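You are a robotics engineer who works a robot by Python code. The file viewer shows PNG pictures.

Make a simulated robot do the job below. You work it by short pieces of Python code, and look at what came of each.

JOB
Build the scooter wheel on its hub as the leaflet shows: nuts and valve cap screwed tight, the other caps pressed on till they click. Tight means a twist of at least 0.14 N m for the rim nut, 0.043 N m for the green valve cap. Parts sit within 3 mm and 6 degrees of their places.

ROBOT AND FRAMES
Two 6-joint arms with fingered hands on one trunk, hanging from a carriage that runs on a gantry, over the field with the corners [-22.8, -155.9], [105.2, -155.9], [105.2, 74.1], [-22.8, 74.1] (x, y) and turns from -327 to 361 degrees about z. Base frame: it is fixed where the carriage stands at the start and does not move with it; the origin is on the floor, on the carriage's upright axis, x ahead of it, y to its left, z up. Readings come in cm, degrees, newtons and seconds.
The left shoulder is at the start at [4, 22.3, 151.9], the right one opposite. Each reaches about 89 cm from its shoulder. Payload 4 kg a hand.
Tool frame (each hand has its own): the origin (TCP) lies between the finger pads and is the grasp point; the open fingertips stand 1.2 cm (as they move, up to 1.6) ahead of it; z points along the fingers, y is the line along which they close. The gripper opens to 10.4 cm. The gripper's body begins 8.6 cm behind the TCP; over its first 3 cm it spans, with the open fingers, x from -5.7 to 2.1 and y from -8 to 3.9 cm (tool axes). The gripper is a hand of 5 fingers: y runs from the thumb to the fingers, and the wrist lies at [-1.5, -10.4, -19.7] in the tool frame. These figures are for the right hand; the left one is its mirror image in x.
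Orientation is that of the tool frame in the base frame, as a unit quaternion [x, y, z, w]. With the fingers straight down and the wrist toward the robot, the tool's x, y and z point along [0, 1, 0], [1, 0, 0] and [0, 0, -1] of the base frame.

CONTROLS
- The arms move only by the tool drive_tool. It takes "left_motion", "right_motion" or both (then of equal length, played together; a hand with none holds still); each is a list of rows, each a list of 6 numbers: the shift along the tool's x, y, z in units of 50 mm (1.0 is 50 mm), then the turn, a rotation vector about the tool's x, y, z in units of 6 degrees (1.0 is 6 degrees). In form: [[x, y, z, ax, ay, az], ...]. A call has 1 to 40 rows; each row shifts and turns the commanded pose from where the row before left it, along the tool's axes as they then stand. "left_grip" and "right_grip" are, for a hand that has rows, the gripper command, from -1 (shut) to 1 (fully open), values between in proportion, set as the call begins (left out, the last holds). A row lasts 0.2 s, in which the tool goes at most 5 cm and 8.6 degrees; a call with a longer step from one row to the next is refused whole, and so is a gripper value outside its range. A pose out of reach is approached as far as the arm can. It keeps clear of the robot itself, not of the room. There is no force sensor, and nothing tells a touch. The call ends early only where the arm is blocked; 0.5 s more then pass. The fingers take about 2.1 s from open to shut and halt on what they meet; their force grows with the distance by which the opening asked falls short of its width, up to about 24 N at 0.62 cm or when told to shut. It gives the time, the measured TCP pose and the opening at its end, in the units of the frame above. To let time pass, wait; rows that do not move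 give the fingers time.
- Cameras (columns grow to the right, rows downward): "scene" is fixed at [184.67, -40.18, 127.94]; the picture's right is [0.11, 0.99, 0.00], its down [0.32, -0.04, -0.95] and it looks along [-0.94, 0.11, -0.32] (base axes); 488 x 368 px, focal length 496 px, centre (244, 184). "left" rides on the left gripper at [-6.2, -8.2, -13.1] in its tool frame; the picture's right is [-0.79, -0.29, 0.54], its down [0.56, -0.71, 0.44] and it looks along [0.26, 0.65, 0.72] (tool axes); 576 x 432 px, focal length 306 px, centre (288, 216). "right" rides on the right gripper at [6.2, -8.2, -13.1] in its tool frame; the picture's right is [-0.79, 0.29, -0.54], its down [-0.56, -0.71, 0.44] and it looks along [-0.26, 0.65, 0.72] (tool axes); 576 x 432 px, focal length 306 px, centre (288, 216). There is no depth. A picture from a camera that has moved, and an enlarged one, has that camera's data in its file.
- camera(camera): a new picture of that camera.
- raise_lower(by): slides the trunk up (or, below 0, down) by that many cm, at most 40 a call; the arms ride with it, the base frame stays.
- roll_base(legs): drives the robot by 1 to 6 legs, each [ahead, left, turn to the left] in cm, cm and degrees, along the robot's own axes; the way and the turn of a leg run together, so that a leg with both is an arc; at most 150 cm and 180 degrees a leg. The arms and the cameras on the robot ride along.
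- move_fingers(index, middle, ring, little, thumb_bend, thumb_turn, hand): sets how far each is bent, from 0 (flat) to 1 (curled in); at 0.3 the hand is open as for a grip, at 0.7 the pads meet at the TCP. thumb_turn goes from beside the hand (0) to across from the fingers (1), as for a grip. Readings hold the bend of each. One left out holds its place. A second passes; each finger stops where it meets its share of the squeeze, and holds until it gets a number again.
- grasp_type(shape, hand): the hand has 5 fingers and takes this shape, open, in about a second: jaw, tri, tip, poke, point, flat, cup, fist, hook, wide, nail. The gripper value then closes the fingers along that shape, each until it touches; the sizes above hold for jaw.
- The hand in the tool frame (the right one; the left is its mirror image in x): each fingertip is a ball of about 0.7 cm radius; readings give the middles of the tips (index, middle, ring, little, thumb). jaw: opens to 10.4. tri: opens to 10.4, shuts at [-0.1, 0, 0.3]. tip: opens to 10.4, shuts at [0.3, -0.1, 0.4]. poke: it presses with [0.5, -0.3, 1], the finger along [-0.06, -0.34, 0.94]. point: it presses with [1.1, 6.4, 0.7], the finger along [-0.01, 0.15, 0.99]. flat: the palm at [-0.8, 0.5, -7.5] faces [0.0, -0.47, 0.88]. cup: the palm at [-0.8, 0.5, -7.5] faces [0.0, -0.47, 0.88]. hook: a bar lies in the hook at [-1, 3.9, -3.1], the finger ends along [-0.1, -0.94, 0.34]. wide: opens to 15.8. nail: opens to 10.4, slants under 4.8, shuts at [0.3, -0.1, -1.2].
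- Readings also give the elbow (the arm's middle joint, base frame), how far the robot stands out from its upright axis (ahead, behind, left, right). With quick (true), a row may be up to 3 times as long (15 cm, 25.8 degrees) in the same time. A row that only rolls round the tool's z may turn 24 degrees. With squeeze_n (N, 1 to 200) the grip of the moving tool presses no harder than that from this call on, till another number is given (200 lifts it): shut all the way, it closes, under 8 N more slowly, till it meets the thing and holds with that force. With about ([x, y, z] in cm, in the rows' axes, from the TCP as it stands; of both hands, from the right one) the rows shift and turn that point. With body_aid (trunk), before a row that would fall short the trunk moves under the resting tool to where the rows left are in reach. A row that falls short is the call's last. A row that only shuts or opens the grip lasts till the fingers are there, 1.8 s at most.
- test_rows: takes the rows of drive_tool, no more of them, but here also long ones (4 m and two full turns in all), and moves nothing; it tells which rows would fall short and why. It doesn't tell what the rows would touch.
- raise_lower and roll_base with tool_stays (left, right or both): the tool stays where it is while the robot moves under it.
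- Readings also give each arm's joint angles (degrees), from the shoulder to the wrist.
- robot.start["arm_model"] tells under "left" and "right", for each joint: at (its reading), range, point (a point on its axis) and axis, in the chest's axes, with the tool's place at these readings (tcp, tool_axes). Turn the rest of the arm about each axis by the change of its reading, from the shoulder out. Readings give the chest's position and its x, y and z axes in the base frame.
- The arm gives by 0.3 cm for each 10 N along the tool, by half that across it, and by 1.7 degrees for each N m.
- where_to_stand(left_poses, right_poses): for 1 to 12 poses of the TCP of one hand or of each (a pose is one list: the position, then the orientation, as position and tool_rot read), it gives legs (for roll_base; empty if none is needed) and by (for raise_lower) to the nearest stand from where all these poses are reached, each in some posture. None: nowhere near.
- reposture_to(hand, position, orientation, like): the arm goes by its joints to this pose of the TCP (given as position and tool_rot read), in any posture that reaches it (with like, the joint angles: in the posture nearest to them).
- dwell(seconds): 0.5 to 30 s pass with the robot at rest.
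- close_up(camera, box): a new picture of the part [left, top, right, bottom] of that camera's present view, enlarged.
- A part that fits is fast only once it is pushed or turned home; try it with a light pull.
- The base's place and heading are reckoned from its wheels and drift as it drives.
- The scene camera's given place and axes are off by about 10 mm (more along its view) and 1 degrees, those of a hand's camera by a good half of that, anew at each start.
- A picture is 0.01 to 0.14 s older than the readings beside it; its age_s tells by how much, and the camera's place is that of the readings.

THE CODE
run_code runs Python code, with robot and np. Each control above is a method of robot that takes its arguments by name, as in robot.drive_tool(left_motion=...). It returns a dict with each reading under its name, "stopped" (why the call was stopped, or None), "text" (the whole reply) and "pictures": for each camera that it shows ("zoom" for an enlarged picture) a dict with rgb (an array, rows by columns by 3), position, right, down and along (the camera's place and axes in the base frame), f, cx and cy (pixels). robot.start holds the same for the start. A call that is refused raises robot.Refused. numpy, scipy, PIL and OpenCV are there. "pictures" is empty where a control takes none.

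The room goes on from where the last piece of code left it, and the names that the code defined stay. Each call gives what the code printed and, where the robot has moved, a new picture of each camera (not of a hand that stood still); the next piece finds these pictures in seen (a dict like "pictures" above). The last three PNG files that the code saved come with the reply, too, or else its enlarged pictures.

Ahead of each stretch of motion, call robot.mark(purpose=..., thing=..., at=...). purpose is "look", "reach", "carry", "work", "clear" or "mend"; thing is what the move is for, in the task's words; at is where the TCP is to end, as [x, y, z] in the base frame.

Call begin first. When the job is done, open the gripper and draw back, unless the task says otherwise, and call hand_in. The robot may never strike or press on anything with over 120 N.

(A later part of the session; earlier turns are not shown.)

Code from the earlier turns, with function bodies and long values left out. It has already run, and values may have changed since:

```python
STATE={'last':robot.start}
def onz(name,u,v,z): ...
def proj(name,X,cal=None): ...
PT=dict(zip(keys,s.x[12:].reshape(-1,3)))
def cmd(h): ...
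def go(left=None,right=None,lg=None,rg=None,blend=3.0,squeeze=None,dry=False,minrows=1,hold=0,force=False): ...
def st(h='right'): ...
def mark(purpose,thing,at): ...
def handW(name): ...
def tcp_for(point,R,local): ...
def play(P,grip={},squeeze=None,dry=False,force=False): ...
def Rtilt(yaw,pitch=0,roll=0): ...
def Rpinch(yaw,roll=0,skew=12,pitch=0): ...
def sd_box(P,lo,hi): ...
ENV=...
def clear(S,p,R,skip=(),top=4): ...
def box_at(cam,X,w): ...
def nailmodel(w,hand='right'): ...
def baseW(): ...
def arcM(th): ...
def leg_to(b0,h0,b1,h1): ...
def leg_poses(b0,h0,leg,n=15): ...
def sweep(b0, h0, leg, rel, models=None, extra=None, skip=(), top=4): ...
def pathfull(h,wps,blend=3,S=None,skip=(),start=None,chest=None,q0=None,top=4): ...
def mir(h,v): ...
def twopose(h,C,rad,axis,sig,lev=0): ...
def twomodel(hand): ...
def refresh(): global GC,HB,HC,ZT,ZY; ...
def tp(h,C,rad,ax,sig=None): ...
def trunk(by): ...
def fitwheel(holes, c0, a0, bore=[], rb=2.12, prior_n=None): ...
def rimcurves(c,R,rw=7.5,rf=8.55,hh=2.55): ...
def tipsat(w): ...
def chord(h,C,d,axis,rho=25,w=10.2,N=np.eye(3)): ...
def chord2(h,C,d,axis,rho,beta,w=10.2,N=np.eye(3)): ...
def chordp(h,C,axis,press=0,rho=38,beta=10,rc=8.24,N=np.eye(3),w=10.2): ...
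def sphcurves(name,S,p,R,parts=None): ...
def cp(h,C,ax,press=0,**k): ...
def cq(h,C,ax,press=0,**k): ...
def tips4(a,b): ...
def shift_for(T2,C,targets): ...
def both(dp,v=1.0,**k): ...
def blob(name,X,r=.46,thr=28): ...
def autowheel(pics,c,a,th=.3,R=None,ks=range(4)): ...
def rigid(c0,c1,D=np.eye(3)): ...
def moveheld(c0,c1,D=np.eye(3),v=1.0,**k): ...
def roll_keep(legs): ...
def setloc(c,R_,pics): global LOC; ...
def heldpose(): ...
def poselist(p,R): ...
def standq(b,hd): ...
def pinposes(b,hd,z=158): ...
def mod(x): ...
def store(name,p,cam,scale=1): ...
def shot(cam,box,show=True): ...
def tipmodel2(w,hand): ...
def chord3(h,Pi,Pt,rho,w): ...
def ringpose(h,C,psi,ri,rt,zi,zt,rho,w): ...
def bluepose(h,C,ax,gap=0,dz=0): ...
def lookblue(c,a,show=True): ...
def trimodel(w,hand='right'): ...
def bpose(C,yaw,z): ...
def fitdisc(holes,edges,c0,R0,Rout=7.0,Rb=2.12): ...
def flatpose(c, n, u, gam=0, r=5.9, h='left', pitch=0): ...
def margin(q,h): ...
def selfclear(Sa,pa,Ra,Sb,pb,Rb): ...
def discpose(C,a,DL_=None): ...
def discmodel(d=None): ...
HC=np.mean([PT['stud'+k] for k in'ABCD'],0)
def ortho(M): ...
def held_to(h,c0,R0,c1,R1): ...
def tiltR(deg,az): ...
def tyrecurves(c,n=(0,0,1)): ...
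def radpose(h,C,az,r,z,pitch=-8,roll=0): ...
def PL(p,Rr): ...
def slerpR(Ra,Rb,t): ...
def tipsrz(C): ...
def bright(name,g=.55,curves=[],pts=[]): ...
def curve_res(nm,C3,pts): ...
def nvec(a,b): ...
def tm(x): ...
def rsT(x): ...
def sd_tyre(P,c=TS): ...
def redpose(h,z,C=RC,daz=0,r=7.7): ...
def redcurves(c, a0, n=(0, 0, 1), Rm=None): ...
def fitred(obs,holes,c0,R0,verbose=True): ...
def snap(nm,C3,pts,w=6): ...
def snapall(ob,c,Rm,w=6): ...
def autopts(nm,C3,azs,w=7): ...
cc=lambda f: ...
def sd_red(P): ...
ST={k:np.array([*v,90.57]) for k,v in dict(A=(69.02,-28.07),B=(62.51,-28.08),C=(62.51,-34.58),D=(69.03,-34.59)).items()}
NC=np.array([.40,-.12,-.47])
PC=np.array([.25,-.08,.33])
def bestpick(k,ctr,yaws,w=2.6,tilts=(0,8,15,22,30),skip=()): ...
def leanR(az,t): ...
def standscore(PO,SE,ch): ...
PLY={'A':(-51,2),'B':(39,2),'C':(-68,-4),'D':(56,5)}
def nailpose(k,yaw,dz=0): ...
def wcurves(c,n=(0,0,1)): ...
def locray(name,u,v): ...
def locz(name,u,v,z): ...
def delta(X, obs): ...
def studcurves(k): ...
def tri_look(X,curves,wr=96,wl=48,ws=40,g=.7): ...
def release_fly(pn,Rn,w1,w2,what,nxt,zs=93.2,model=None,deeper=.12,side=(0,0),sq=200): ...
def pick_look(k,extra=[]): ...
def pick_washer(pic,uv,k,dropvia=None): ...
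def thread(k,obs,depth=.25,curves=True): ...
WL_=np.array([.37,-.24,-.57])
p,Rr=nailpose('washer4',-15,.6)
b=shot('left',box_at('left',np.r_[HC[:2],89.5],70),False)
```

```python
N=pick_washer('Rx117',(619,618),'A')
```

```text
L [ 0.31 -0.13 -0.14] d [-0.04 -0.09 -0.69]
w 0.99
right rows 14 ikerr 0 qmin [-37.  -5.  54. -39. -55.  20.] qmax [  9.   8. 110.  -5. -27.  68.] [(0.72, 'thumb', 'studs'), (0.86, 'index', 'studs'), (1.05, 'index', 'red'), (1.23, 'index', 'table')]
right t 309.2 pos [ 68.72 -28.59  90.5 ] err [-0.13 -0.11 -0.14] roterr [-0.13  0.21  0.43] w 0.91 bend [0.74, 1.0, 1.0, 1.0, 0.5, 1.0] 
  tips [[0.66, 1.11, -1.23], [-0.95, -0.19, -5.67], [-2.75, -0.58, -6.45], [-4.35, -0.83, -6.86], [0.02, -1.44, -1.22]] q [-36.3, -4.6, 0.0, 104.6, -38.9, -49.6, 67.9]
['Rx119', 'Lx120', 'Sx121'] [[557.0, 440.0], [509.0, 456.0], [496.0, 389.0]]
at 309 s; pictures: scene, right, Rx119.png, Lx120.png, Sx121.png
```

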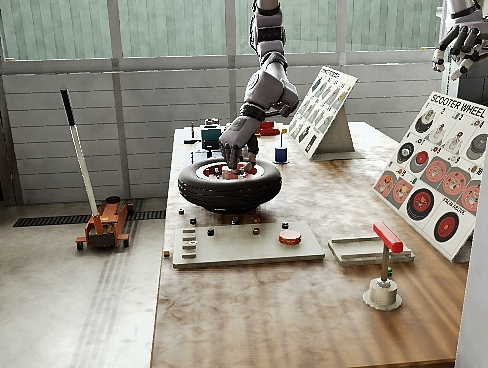

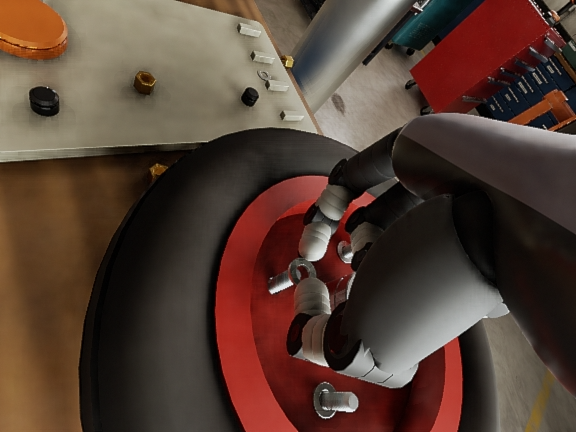

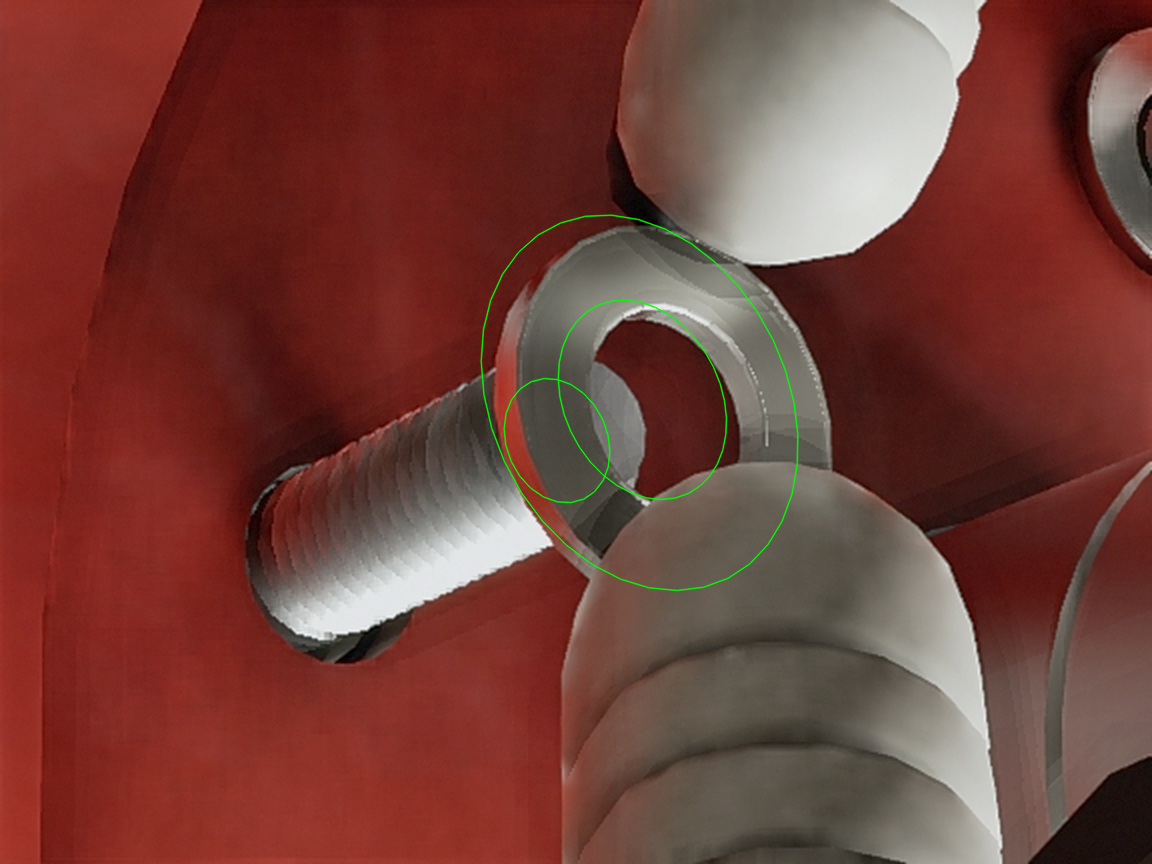

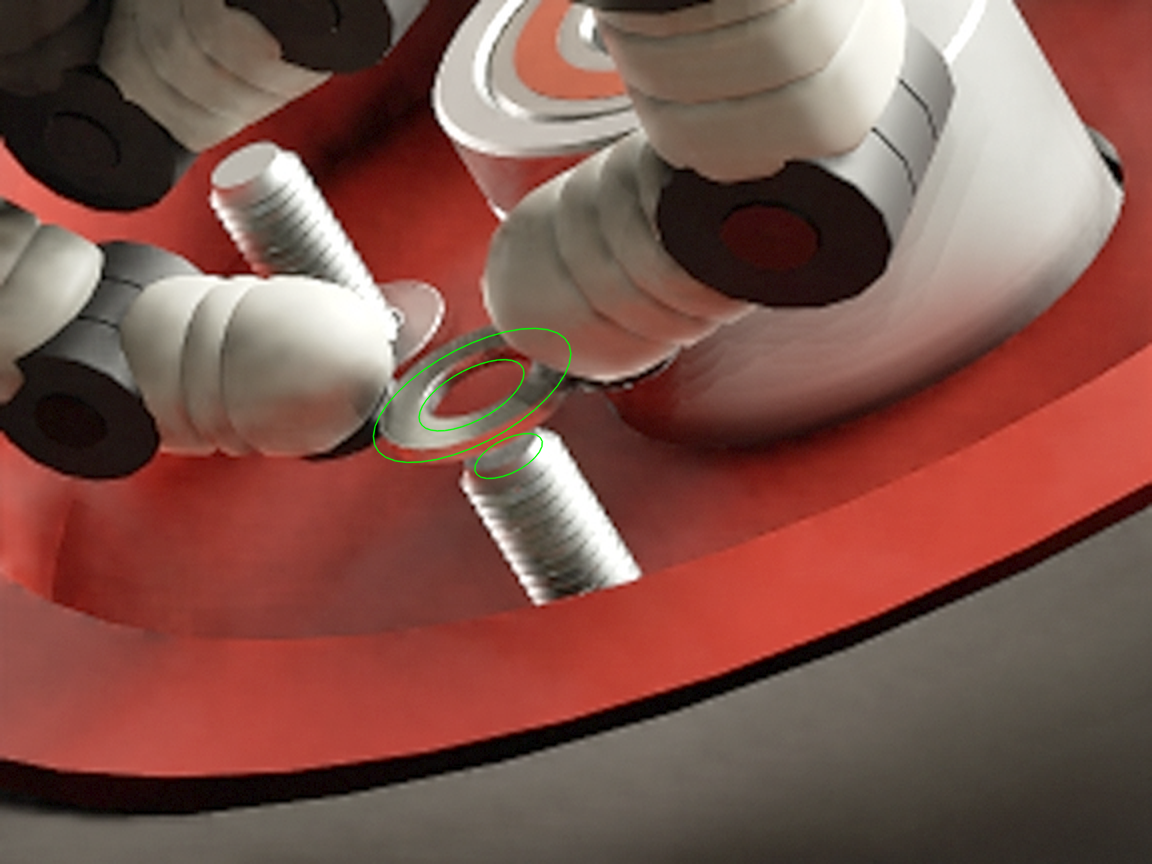

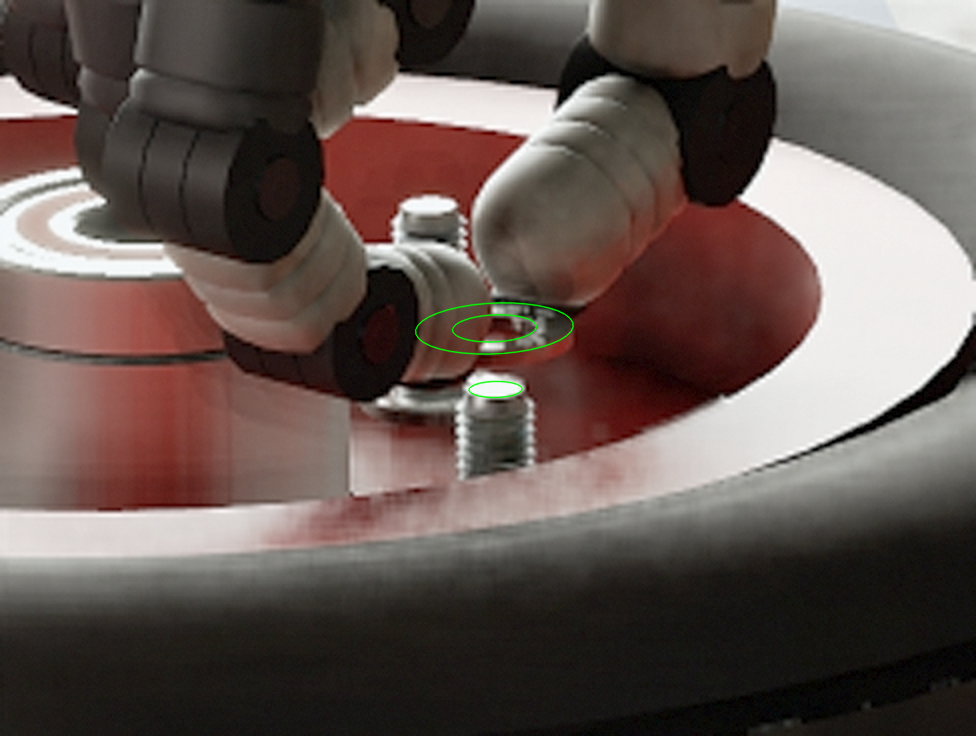

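```python
thread('A',[('Rx119',(675,412),(592,422),1),('Lx120',(475,390),(506,452),1),('Sx121',(494,327),(496,386),.7)],.33)
```

```text
delta [-0.07  0.01  0.61] res [ 0.01 -0.05  0.04  0.    0.01 -0.01]
loc [ 0.59 -0.35 -0.59]
right t 310.3 pos [ 68.93 -28.61  89.71] err [ 0.   -0.12  0.01] roterr [-0.13  0.21  0.43] w 0.91 bend [0.74, 1.0, 1.0, 1.0, 0.5, 1.0] 
  tips [[0.68, 0.91, -1.25], [-0.95, -0.19, -5.67], [-2.75, -0.58, -6.45], [-4.35, -0.83, -6.86], [0.02, -1.44, -1.22]] q [-35.4, -4.2, 0.0, 102.3, -39.4, -48.6, 69.2]
at 310 s; pictures: scene, right, Rx122.png, Sx123.png
```

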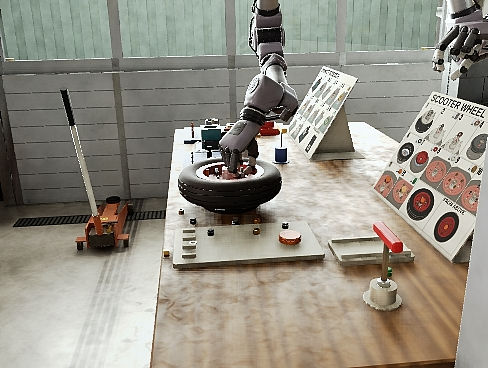

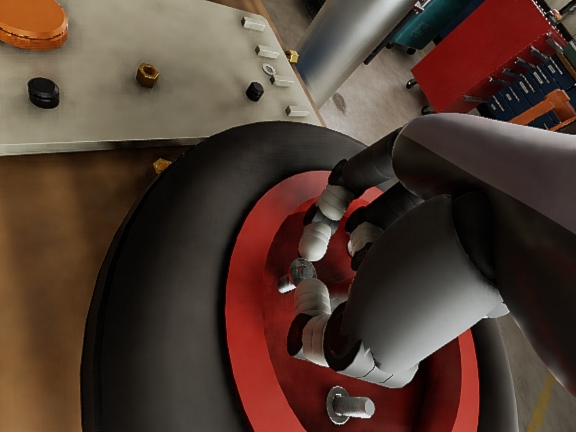

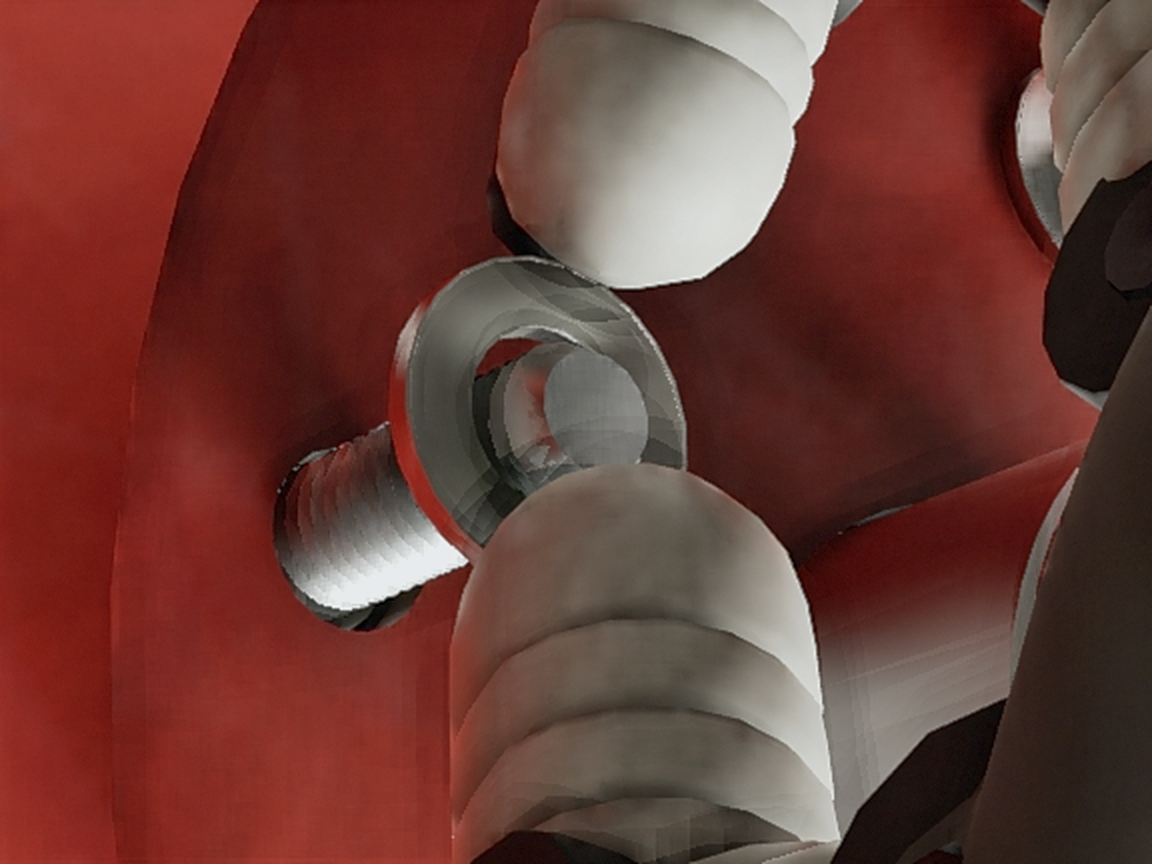

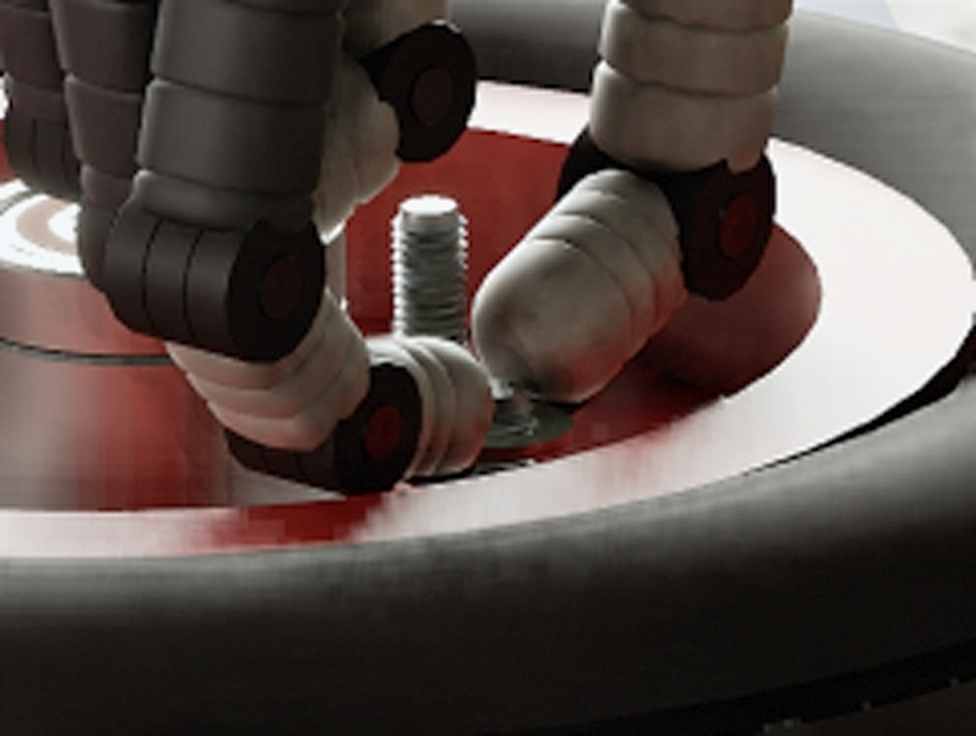

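```python
ENV['ribs']=lambda P:np.min([sd_box(P,[x-.62,-43.52,83],[x,-40.76,83.76]) for x in(85.1,89.12,93.12,97.12)],0)
p,Rr=nailpose('washer2',-88,.6); print(clear(nailmodel(2.8),*nailpose('washer2',-88,-.15),('tray','table')))
release_fly(p,Rr,2.0,2.6,'washer','washer',deeper=.05)
a=pick_look('washer2'); b=shot('scene',box_at('scene',PT['washer2']+[0,0,1],64),False); bright(b,.8)
```

```text
[(0.82, 'curl', 'ribs'), (0.82, 'index', 'ribs'), (0.98, 'thumb', 'ribs'), (1.09, 'index', 'nut4')]
right rows 13 ikerr 0 qmin [-37.  -5.  41. -39. -77.  65.] qmax [ 15.   8. 110. -30. -49. 106.] [(0.31, 'index', 'red'), (0.61, 'index', 'tray'), (0.61, 'thumb', 'tray'), (0.7, 'thumb', 'red')]
right t 315.1 pos [ 90.06 -41.59  82.92] err [-0.02 -0.1  -0.21] roterr [ 0.   -0.11  0.2 ] w 2.61 bend [0.71, 0.93, 0.95, 0.96, 0.5, 1.0] 
  tips [[0.8, 1.9, -1.23], [-1.04, -0.46, -4.72], [-2.55, -0.7, -5.57], [-4.22, -1.0, -6.15], [-0.07, -2.11, -1.39]] q [15.3, 7.0, 0.0, 40.3, -36.2, -58.4, 106.2]
Rx124 [598. 614.] [-0.09 -0.11 -0.17]
at 315 s; pictures: scene, right, Rx124.png, Sx125.png
```

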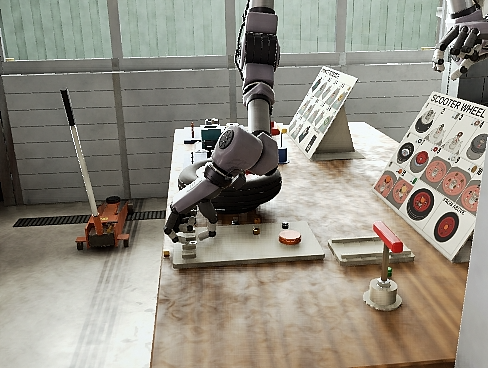

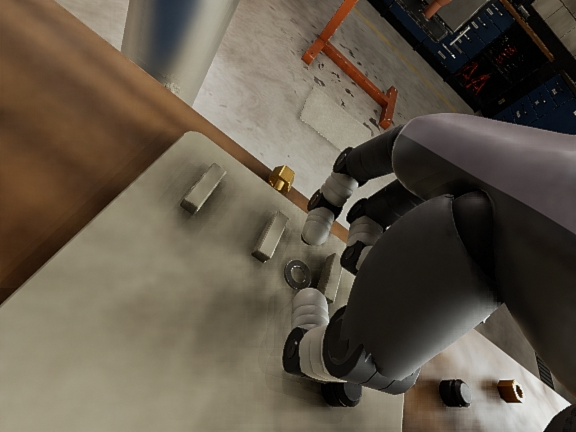

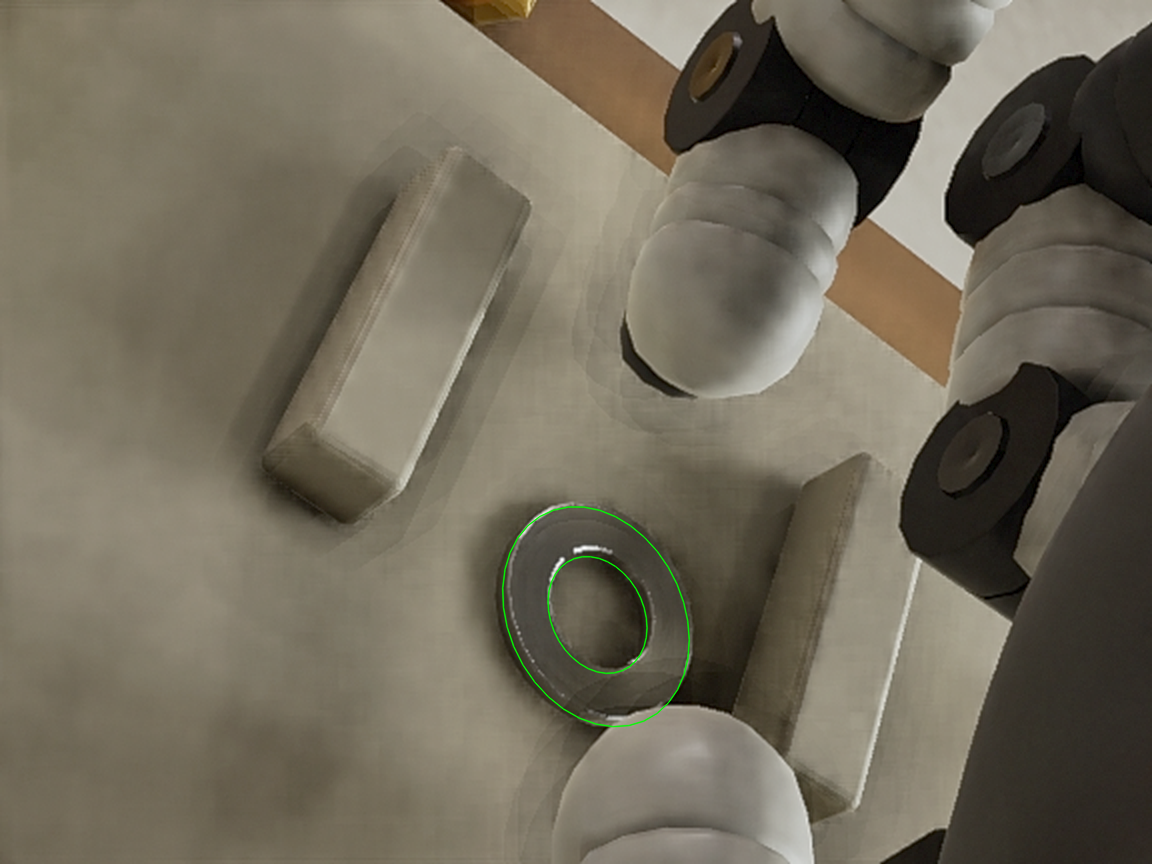

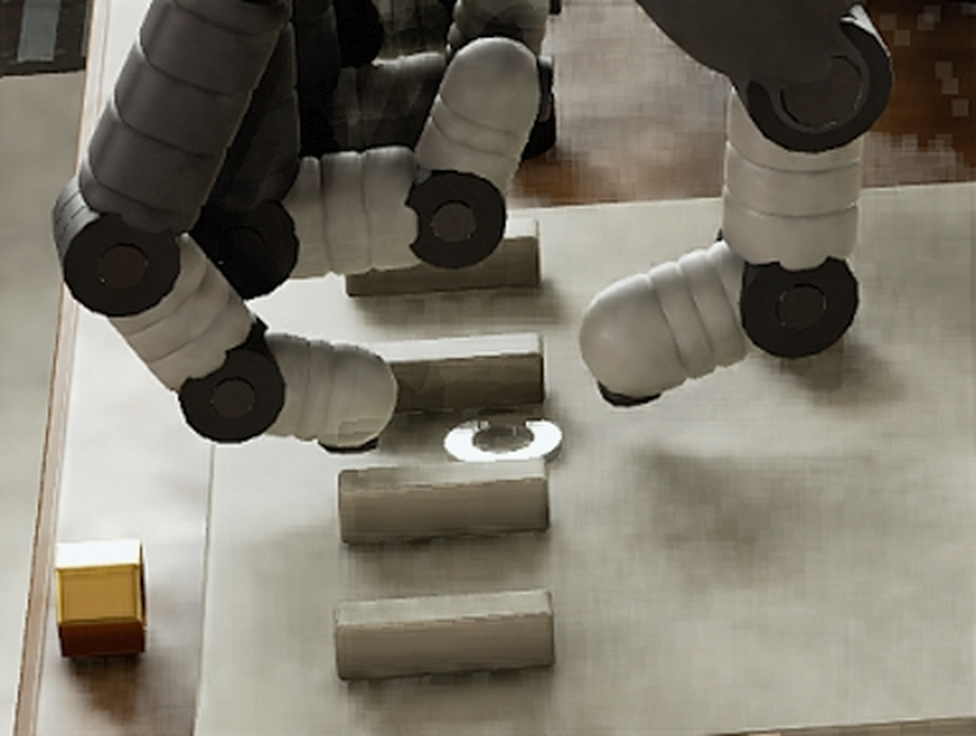

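```python
n4R=shot('right',[250,155,314,203],False); n4S=shot('scene',box_at('scene',[93.2,-46.6,82.7],24),False); n4L=shot('left',box_at('left',[93.2,-46.6,82.7],36),False); print(n4R,n4S,n4L)
WL_=np.array([.42,-.25,-.58])
N=pick_washer('Rx124',(601,610),'C')
```

```text
Rx126 Sx127 Lx128
L [ 0.46 -0.15 -0.13] d [ 0.06  0.03 -0.69]
w 0.94
right rows 14 ikerr 0 qmin [-45.   3.  39. -47. -77.  88.] qmax [ 16.   9. 108. -30. -54. 107.] [(0.49, 'thumb', 'ribs'), (0.66, 'thumb', 'studs'), (0.71, 'index', 'valve'), (0.74, 'index', 'ribs')]
right t 322.1 pos [ 62.16 -34.99  90.63] err [-0.05  0.02 -0.03] roterr [0.01 0.1  0.41] w 0.77 bend [0.74, 1.0, 1.0, 1.0, 0.5, 1.0] 
  tips [[0.67, 0.84, -1.01], [-0.95, -0.28, -5.69], [-2.72, -0.48, -6.35], [-4.31, -0.77, -6.93], [0.18, -1.5, -1.29]] q [-43.7, 3.0, 0.0, 102.4, -47.0, -53.3, 97.3]
['Rx129', 'Lx130', 'Sx131'] [[585.0, 439.0], [507.0, 462.0], [501.0, 383.0]]
at 322 s; pictures: scene, right, Rx129.png, Lx130.png, Sx131.png
```

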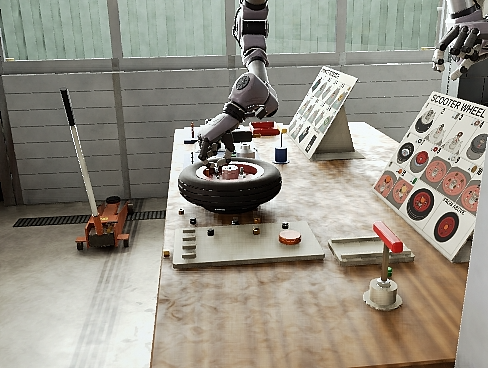

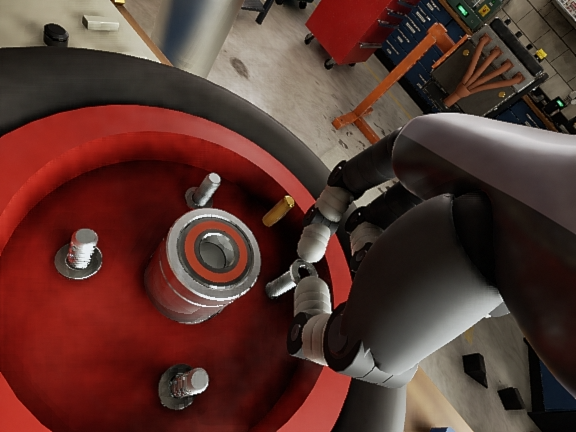

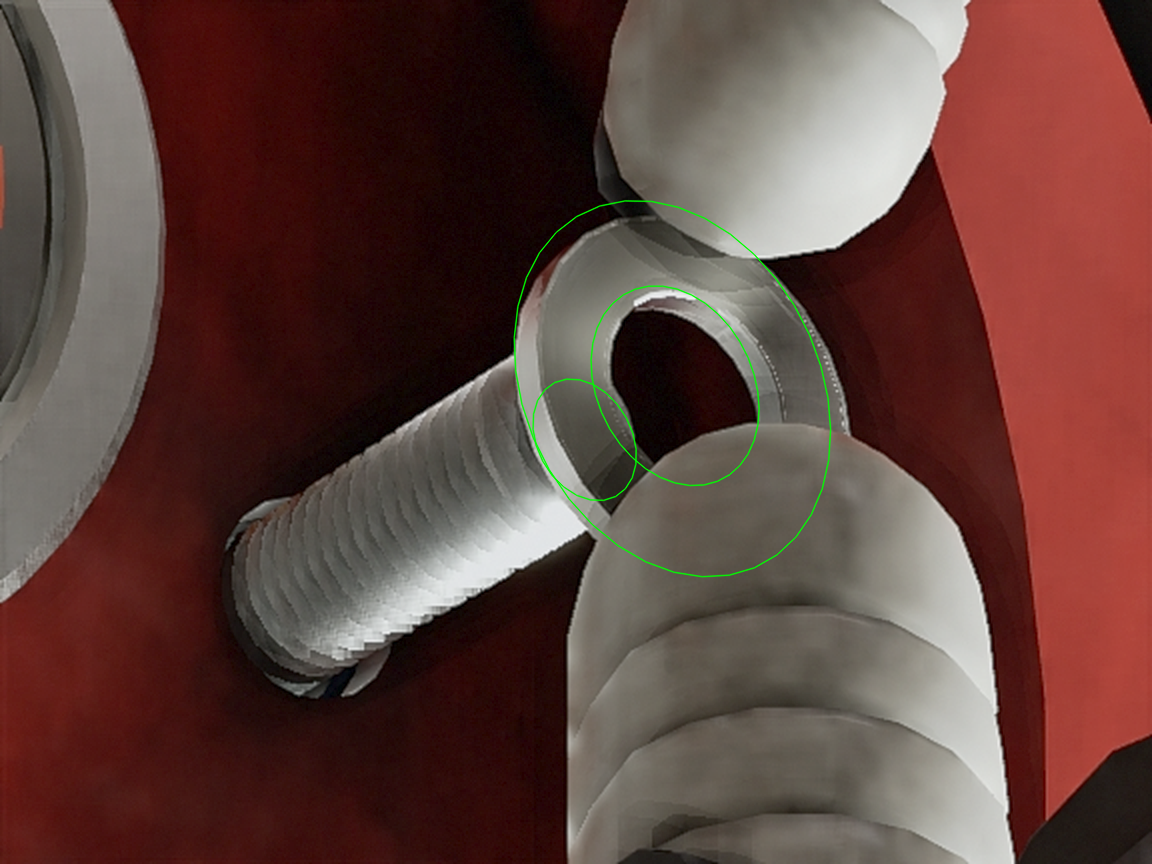

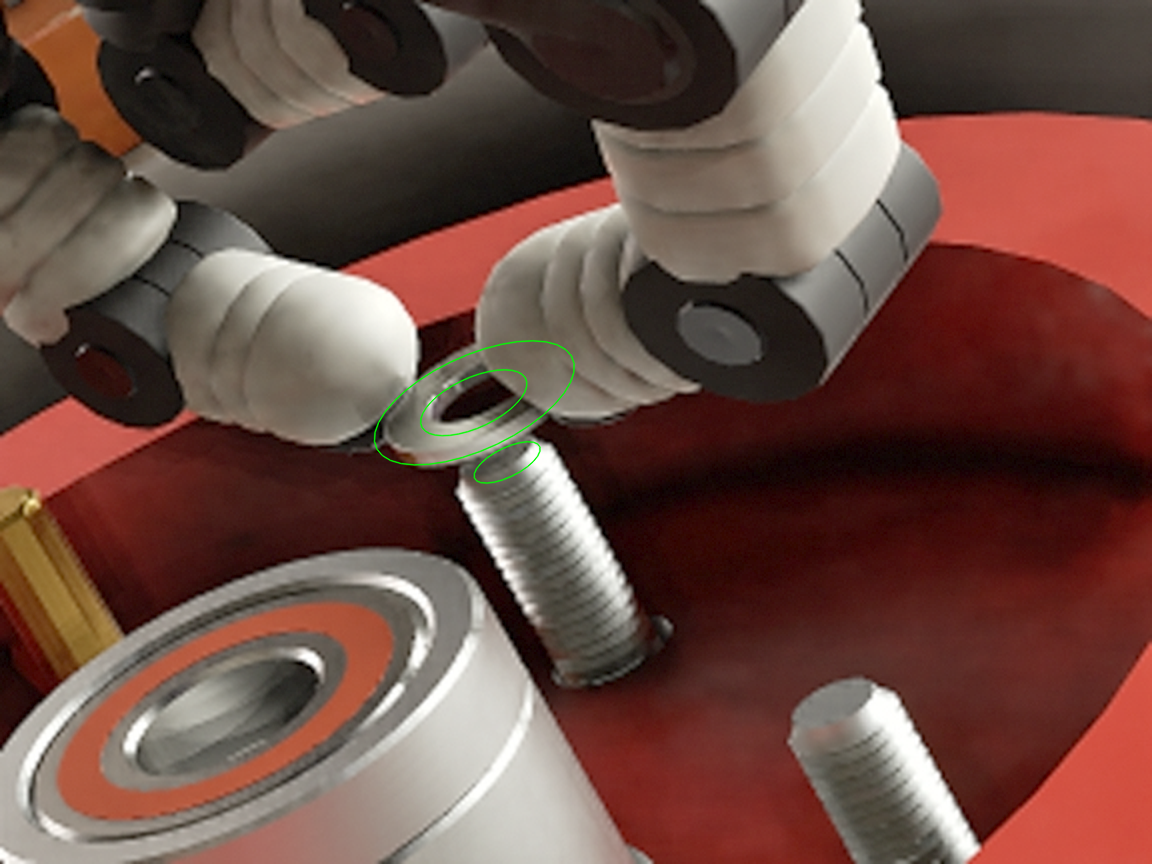

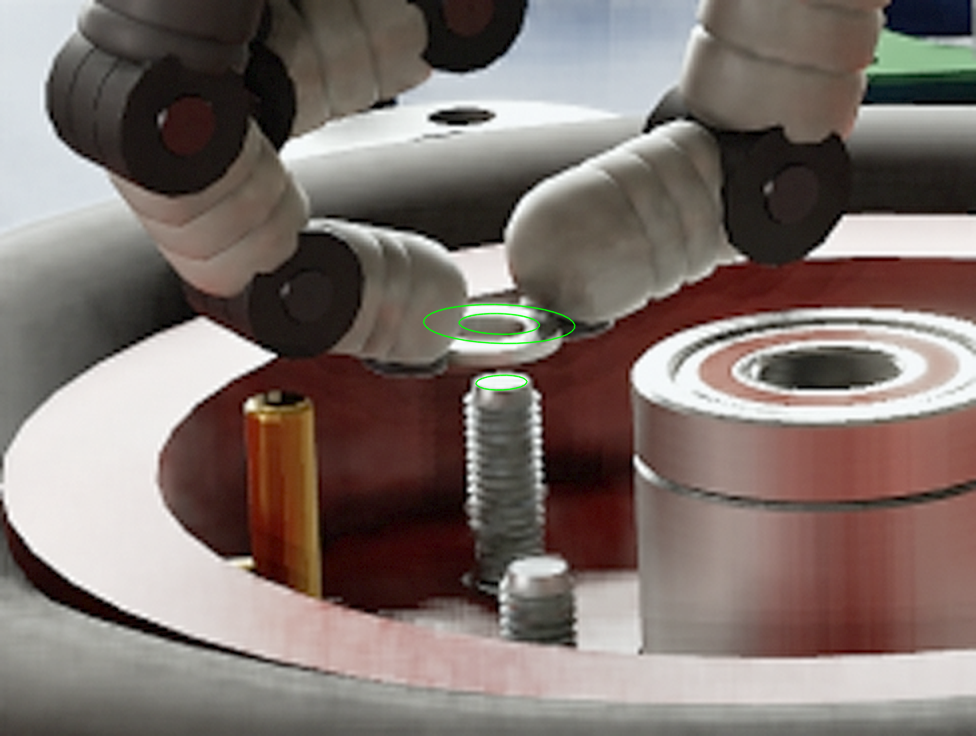

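```python
b_=proj('Rx129',ST['C']-[0,0,2.2]); t_=proj('Rx129',ST['C']); print(b_,t_)
off=np.array([311,597])-b_; print(off)
thread('C',[('Rx129',(694,402),(587,417),.7),('Lx130',(474,397),(502,459),1),('Sx131',(495,325),(503,382),1)],.3)
```

```text
[311.29 603.92] [585.07 439.34]
[-0.29 -6.92]
delta [-0.08 -0.05  0.61] res [-0.01 -0.08  0.04 -0.01  0.01  0.  ]
loc [ 0.42 -0.29 -0.66]
right t 323.2 pos [ 62.4  -35.01  89.71] err [ 0.1  -0.04 -0.04] roterr [-0.13  0.19  0.41] w 0.77 bend [0.74, 1.0, 1.0, 1.0, 0.5, 1.0] 
  tips [[0.67, 0.84, -1.01], [-0.95, -0.28, -5.69], [-2.72, -0.48, -6.35], [-4.31, -0.77, -6.93], [0.18, -1.5, -1.29]] q [-42.8, 2.9, 0.0, 100.3, -47.7, -52.5, 98.3]
at 323 s; pictures: scene, right, Rx132.png, Sx133.png
```

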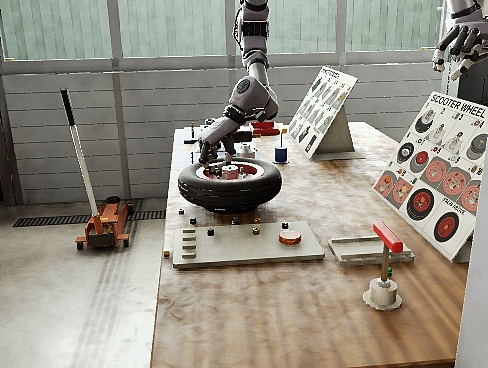

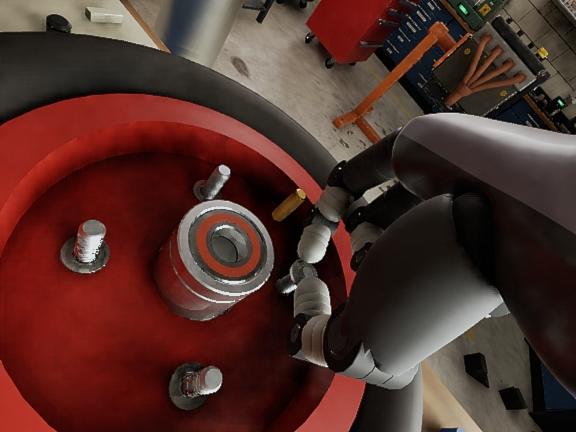

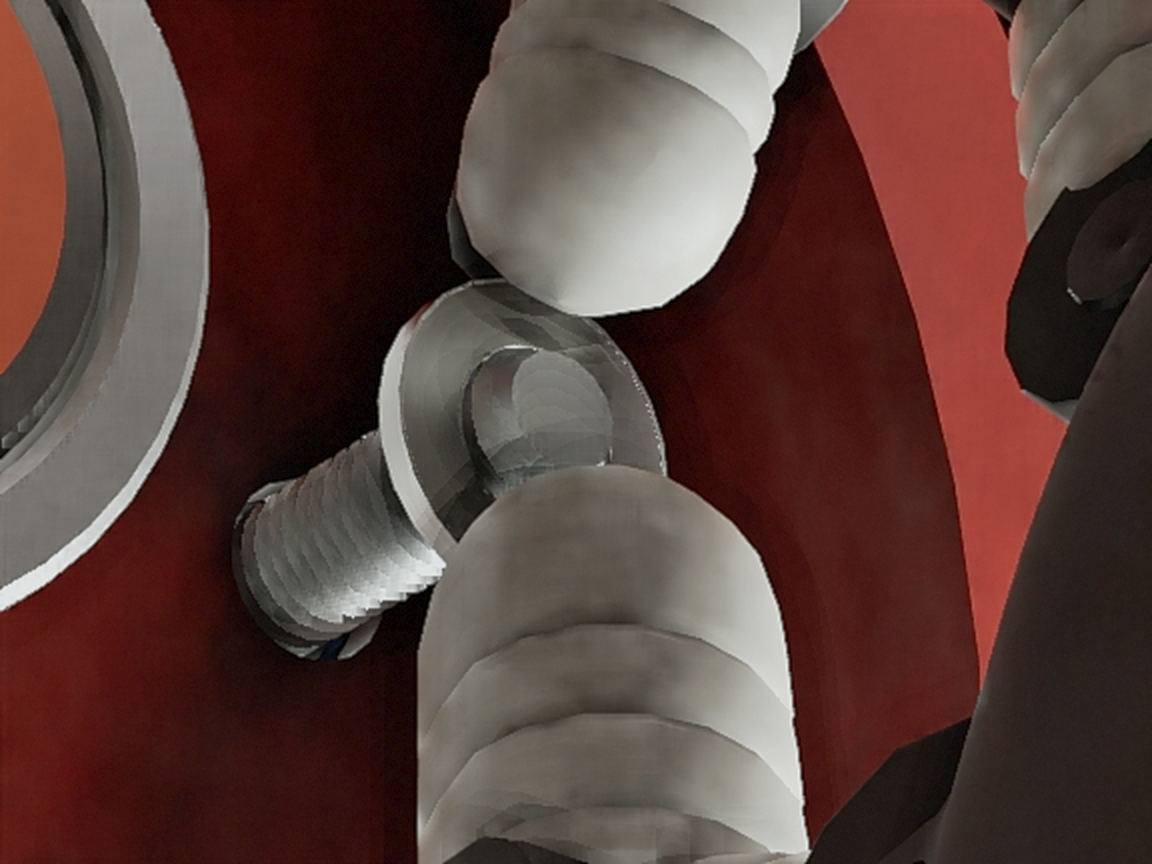

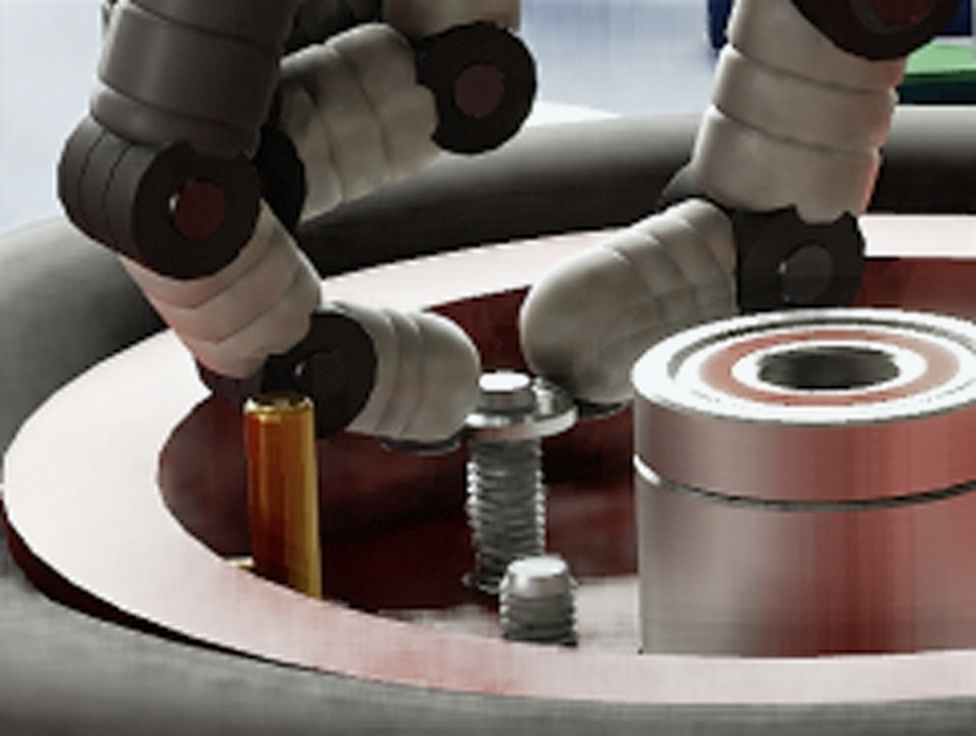

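```python
def hexfit(pic,pts,z):
    P=np.array([onz(pic,u,v,z) for u,v in pts]); c=P.mean(0); a=np.arctan2(*(P-c)[:,1::-1].T); m=np.degrees(np.angle(np.exp(6j*a).mean())/6)
    print(pic,'centre',c.round(2),'R',np.linalg.norm(P-c,axis=1).round(2),'corner az',round(m,1),'flat normal',round(m+30,1)); return c,m
NH={}
NH['nut3']=hexfit('Rx101',[(290,449),(365,447),(411,505),(389,562),(318,570),(267,512)],84.13)
NH['nut1']=hexfit('Rx60',[(176,716),(214,735),(220,784),(190,820),(152,797),(146,749)],83.13)
NH['nut2']=hexfit('Lx83',[(965,731),(997,745),(1007,806),(977,851),(940,834),(934,775)],83.13)
TMo=tipmodel2(2.4,'right')
for k,sp in ST.items():
    for lean in(0,9,18,-30):
        o=[]
        for yaw in range(-90,91,15):
            Rr=leanR(yaw-90,lean)@Rpinch(yaw); p=tcp_for(sp+[0,0,.1],Rr,PC); c=clear(TMo,p,Rr,('studs',),1)[0]
            if c[0]>.1: o.append((yaw,c[0],c[1][:2]+c[2][:3]))
        print(k,lean,o)
for n in(n4R,n4S,n4L): bright(n,.8)
```

```text
Rx101 centre [ 87.62 -27.67  84.13] R [0.74 0.74 0.73 0.71 0.73 0.73] corner az 18.3 flat normal 48.3
Rx60 centre [ 71.05 -44.    83.13] R [0.71 0.75 0.73 0.73 0.72 0.73] corner az -4.9 flat normal 25.1
Lx83 centre [ 79.88 -26.41  83.13] R [0.74 0.73 0.72 0.75 0.75 0.72] corner az 0.5 flat normal 30.5
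A 0 [(-75, 0.25, 'thred'), (-60, 0.55, 'thred'), (-45, 0.95, 'inred'), (-30, 0.47, 'inred')]
A 9 [(-75, 0.26, 'thred'), (-60, 0.64, 'thred'), (-45, 1.06, 'inred'), (-30, 0.54, 'inred'), (-15, 0.14, 'inred')]
A 18 [(-75, 0.27, 'thred'), (-60, 0.65, 'thred'), (-45, 0.79, 'cupos'), (-30, 0.6, 'inred'), (-15, 0.17, 'inred')]
A -30 [(-60, 0.11, 'thred'), (-45, 0.46, 'inred'), (-30, 0.22, 'inred')]
B 0 [(15, 0.23, 'thred'), (30, 0.53, 'thred'), (45, 0.94, 'thred'), (60, 0.47, 'inred')]
B 9 [(15, 0.24, 'thred'), (30, 0.62, 'thred'), (45, 1.06, 'inred'), (60, 0.54, 'inred'), (75, 0.13, 'inred')]
B 18 [(15, 0.25, 'thred'), (30, 0.63, 'thred'), (45, 0.79, 'cupos'), (60, 0.6, 'inred'), (75, 0.17, 'inred')]
B -30 [(45, 0.46, 'thred'), (60, 0.22, 'inred')]
C 0 [(-75, 0.12, 'inred'), (-60, 0.41, 'inval'), (-15, 0.31, 'thred')]
C 9 [(-60, 0.47, 'inred'), (-15, 0.3, 'thred')]
C 18 [(-60, 0.4, 'inred'), (-15, 0.15, 'inval')]
C -30 [(-30, 0.21, 'inval'), (-15, 0.33, 'thred')]
D 0 [(15, 0.14, 'inred'), (30, 0.54, 'thval'), (45, 0.38, 'thval'), (60, 0.64, 'thval'), (75, 0.32, 'thred')]
D 9 [(30, 0.48, 'thval'), (45, 0.47, 'thval'), (60, 0.71, 'thred'), (75, 0.31, 'thred')]
D 18 [(30, 0.41, 'thval'), (45, 0.54, 'thval'), (60, 0.62, 'thred'), (75, 0.3, 'thred')]
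D -30 [(30, 0.69, 'inred'), (45, 0.16, 'thval'), (75, 0.24, 'thval')]
at 323 s; pictures: Rx126.png, Sx127.png, Lx128.png
```

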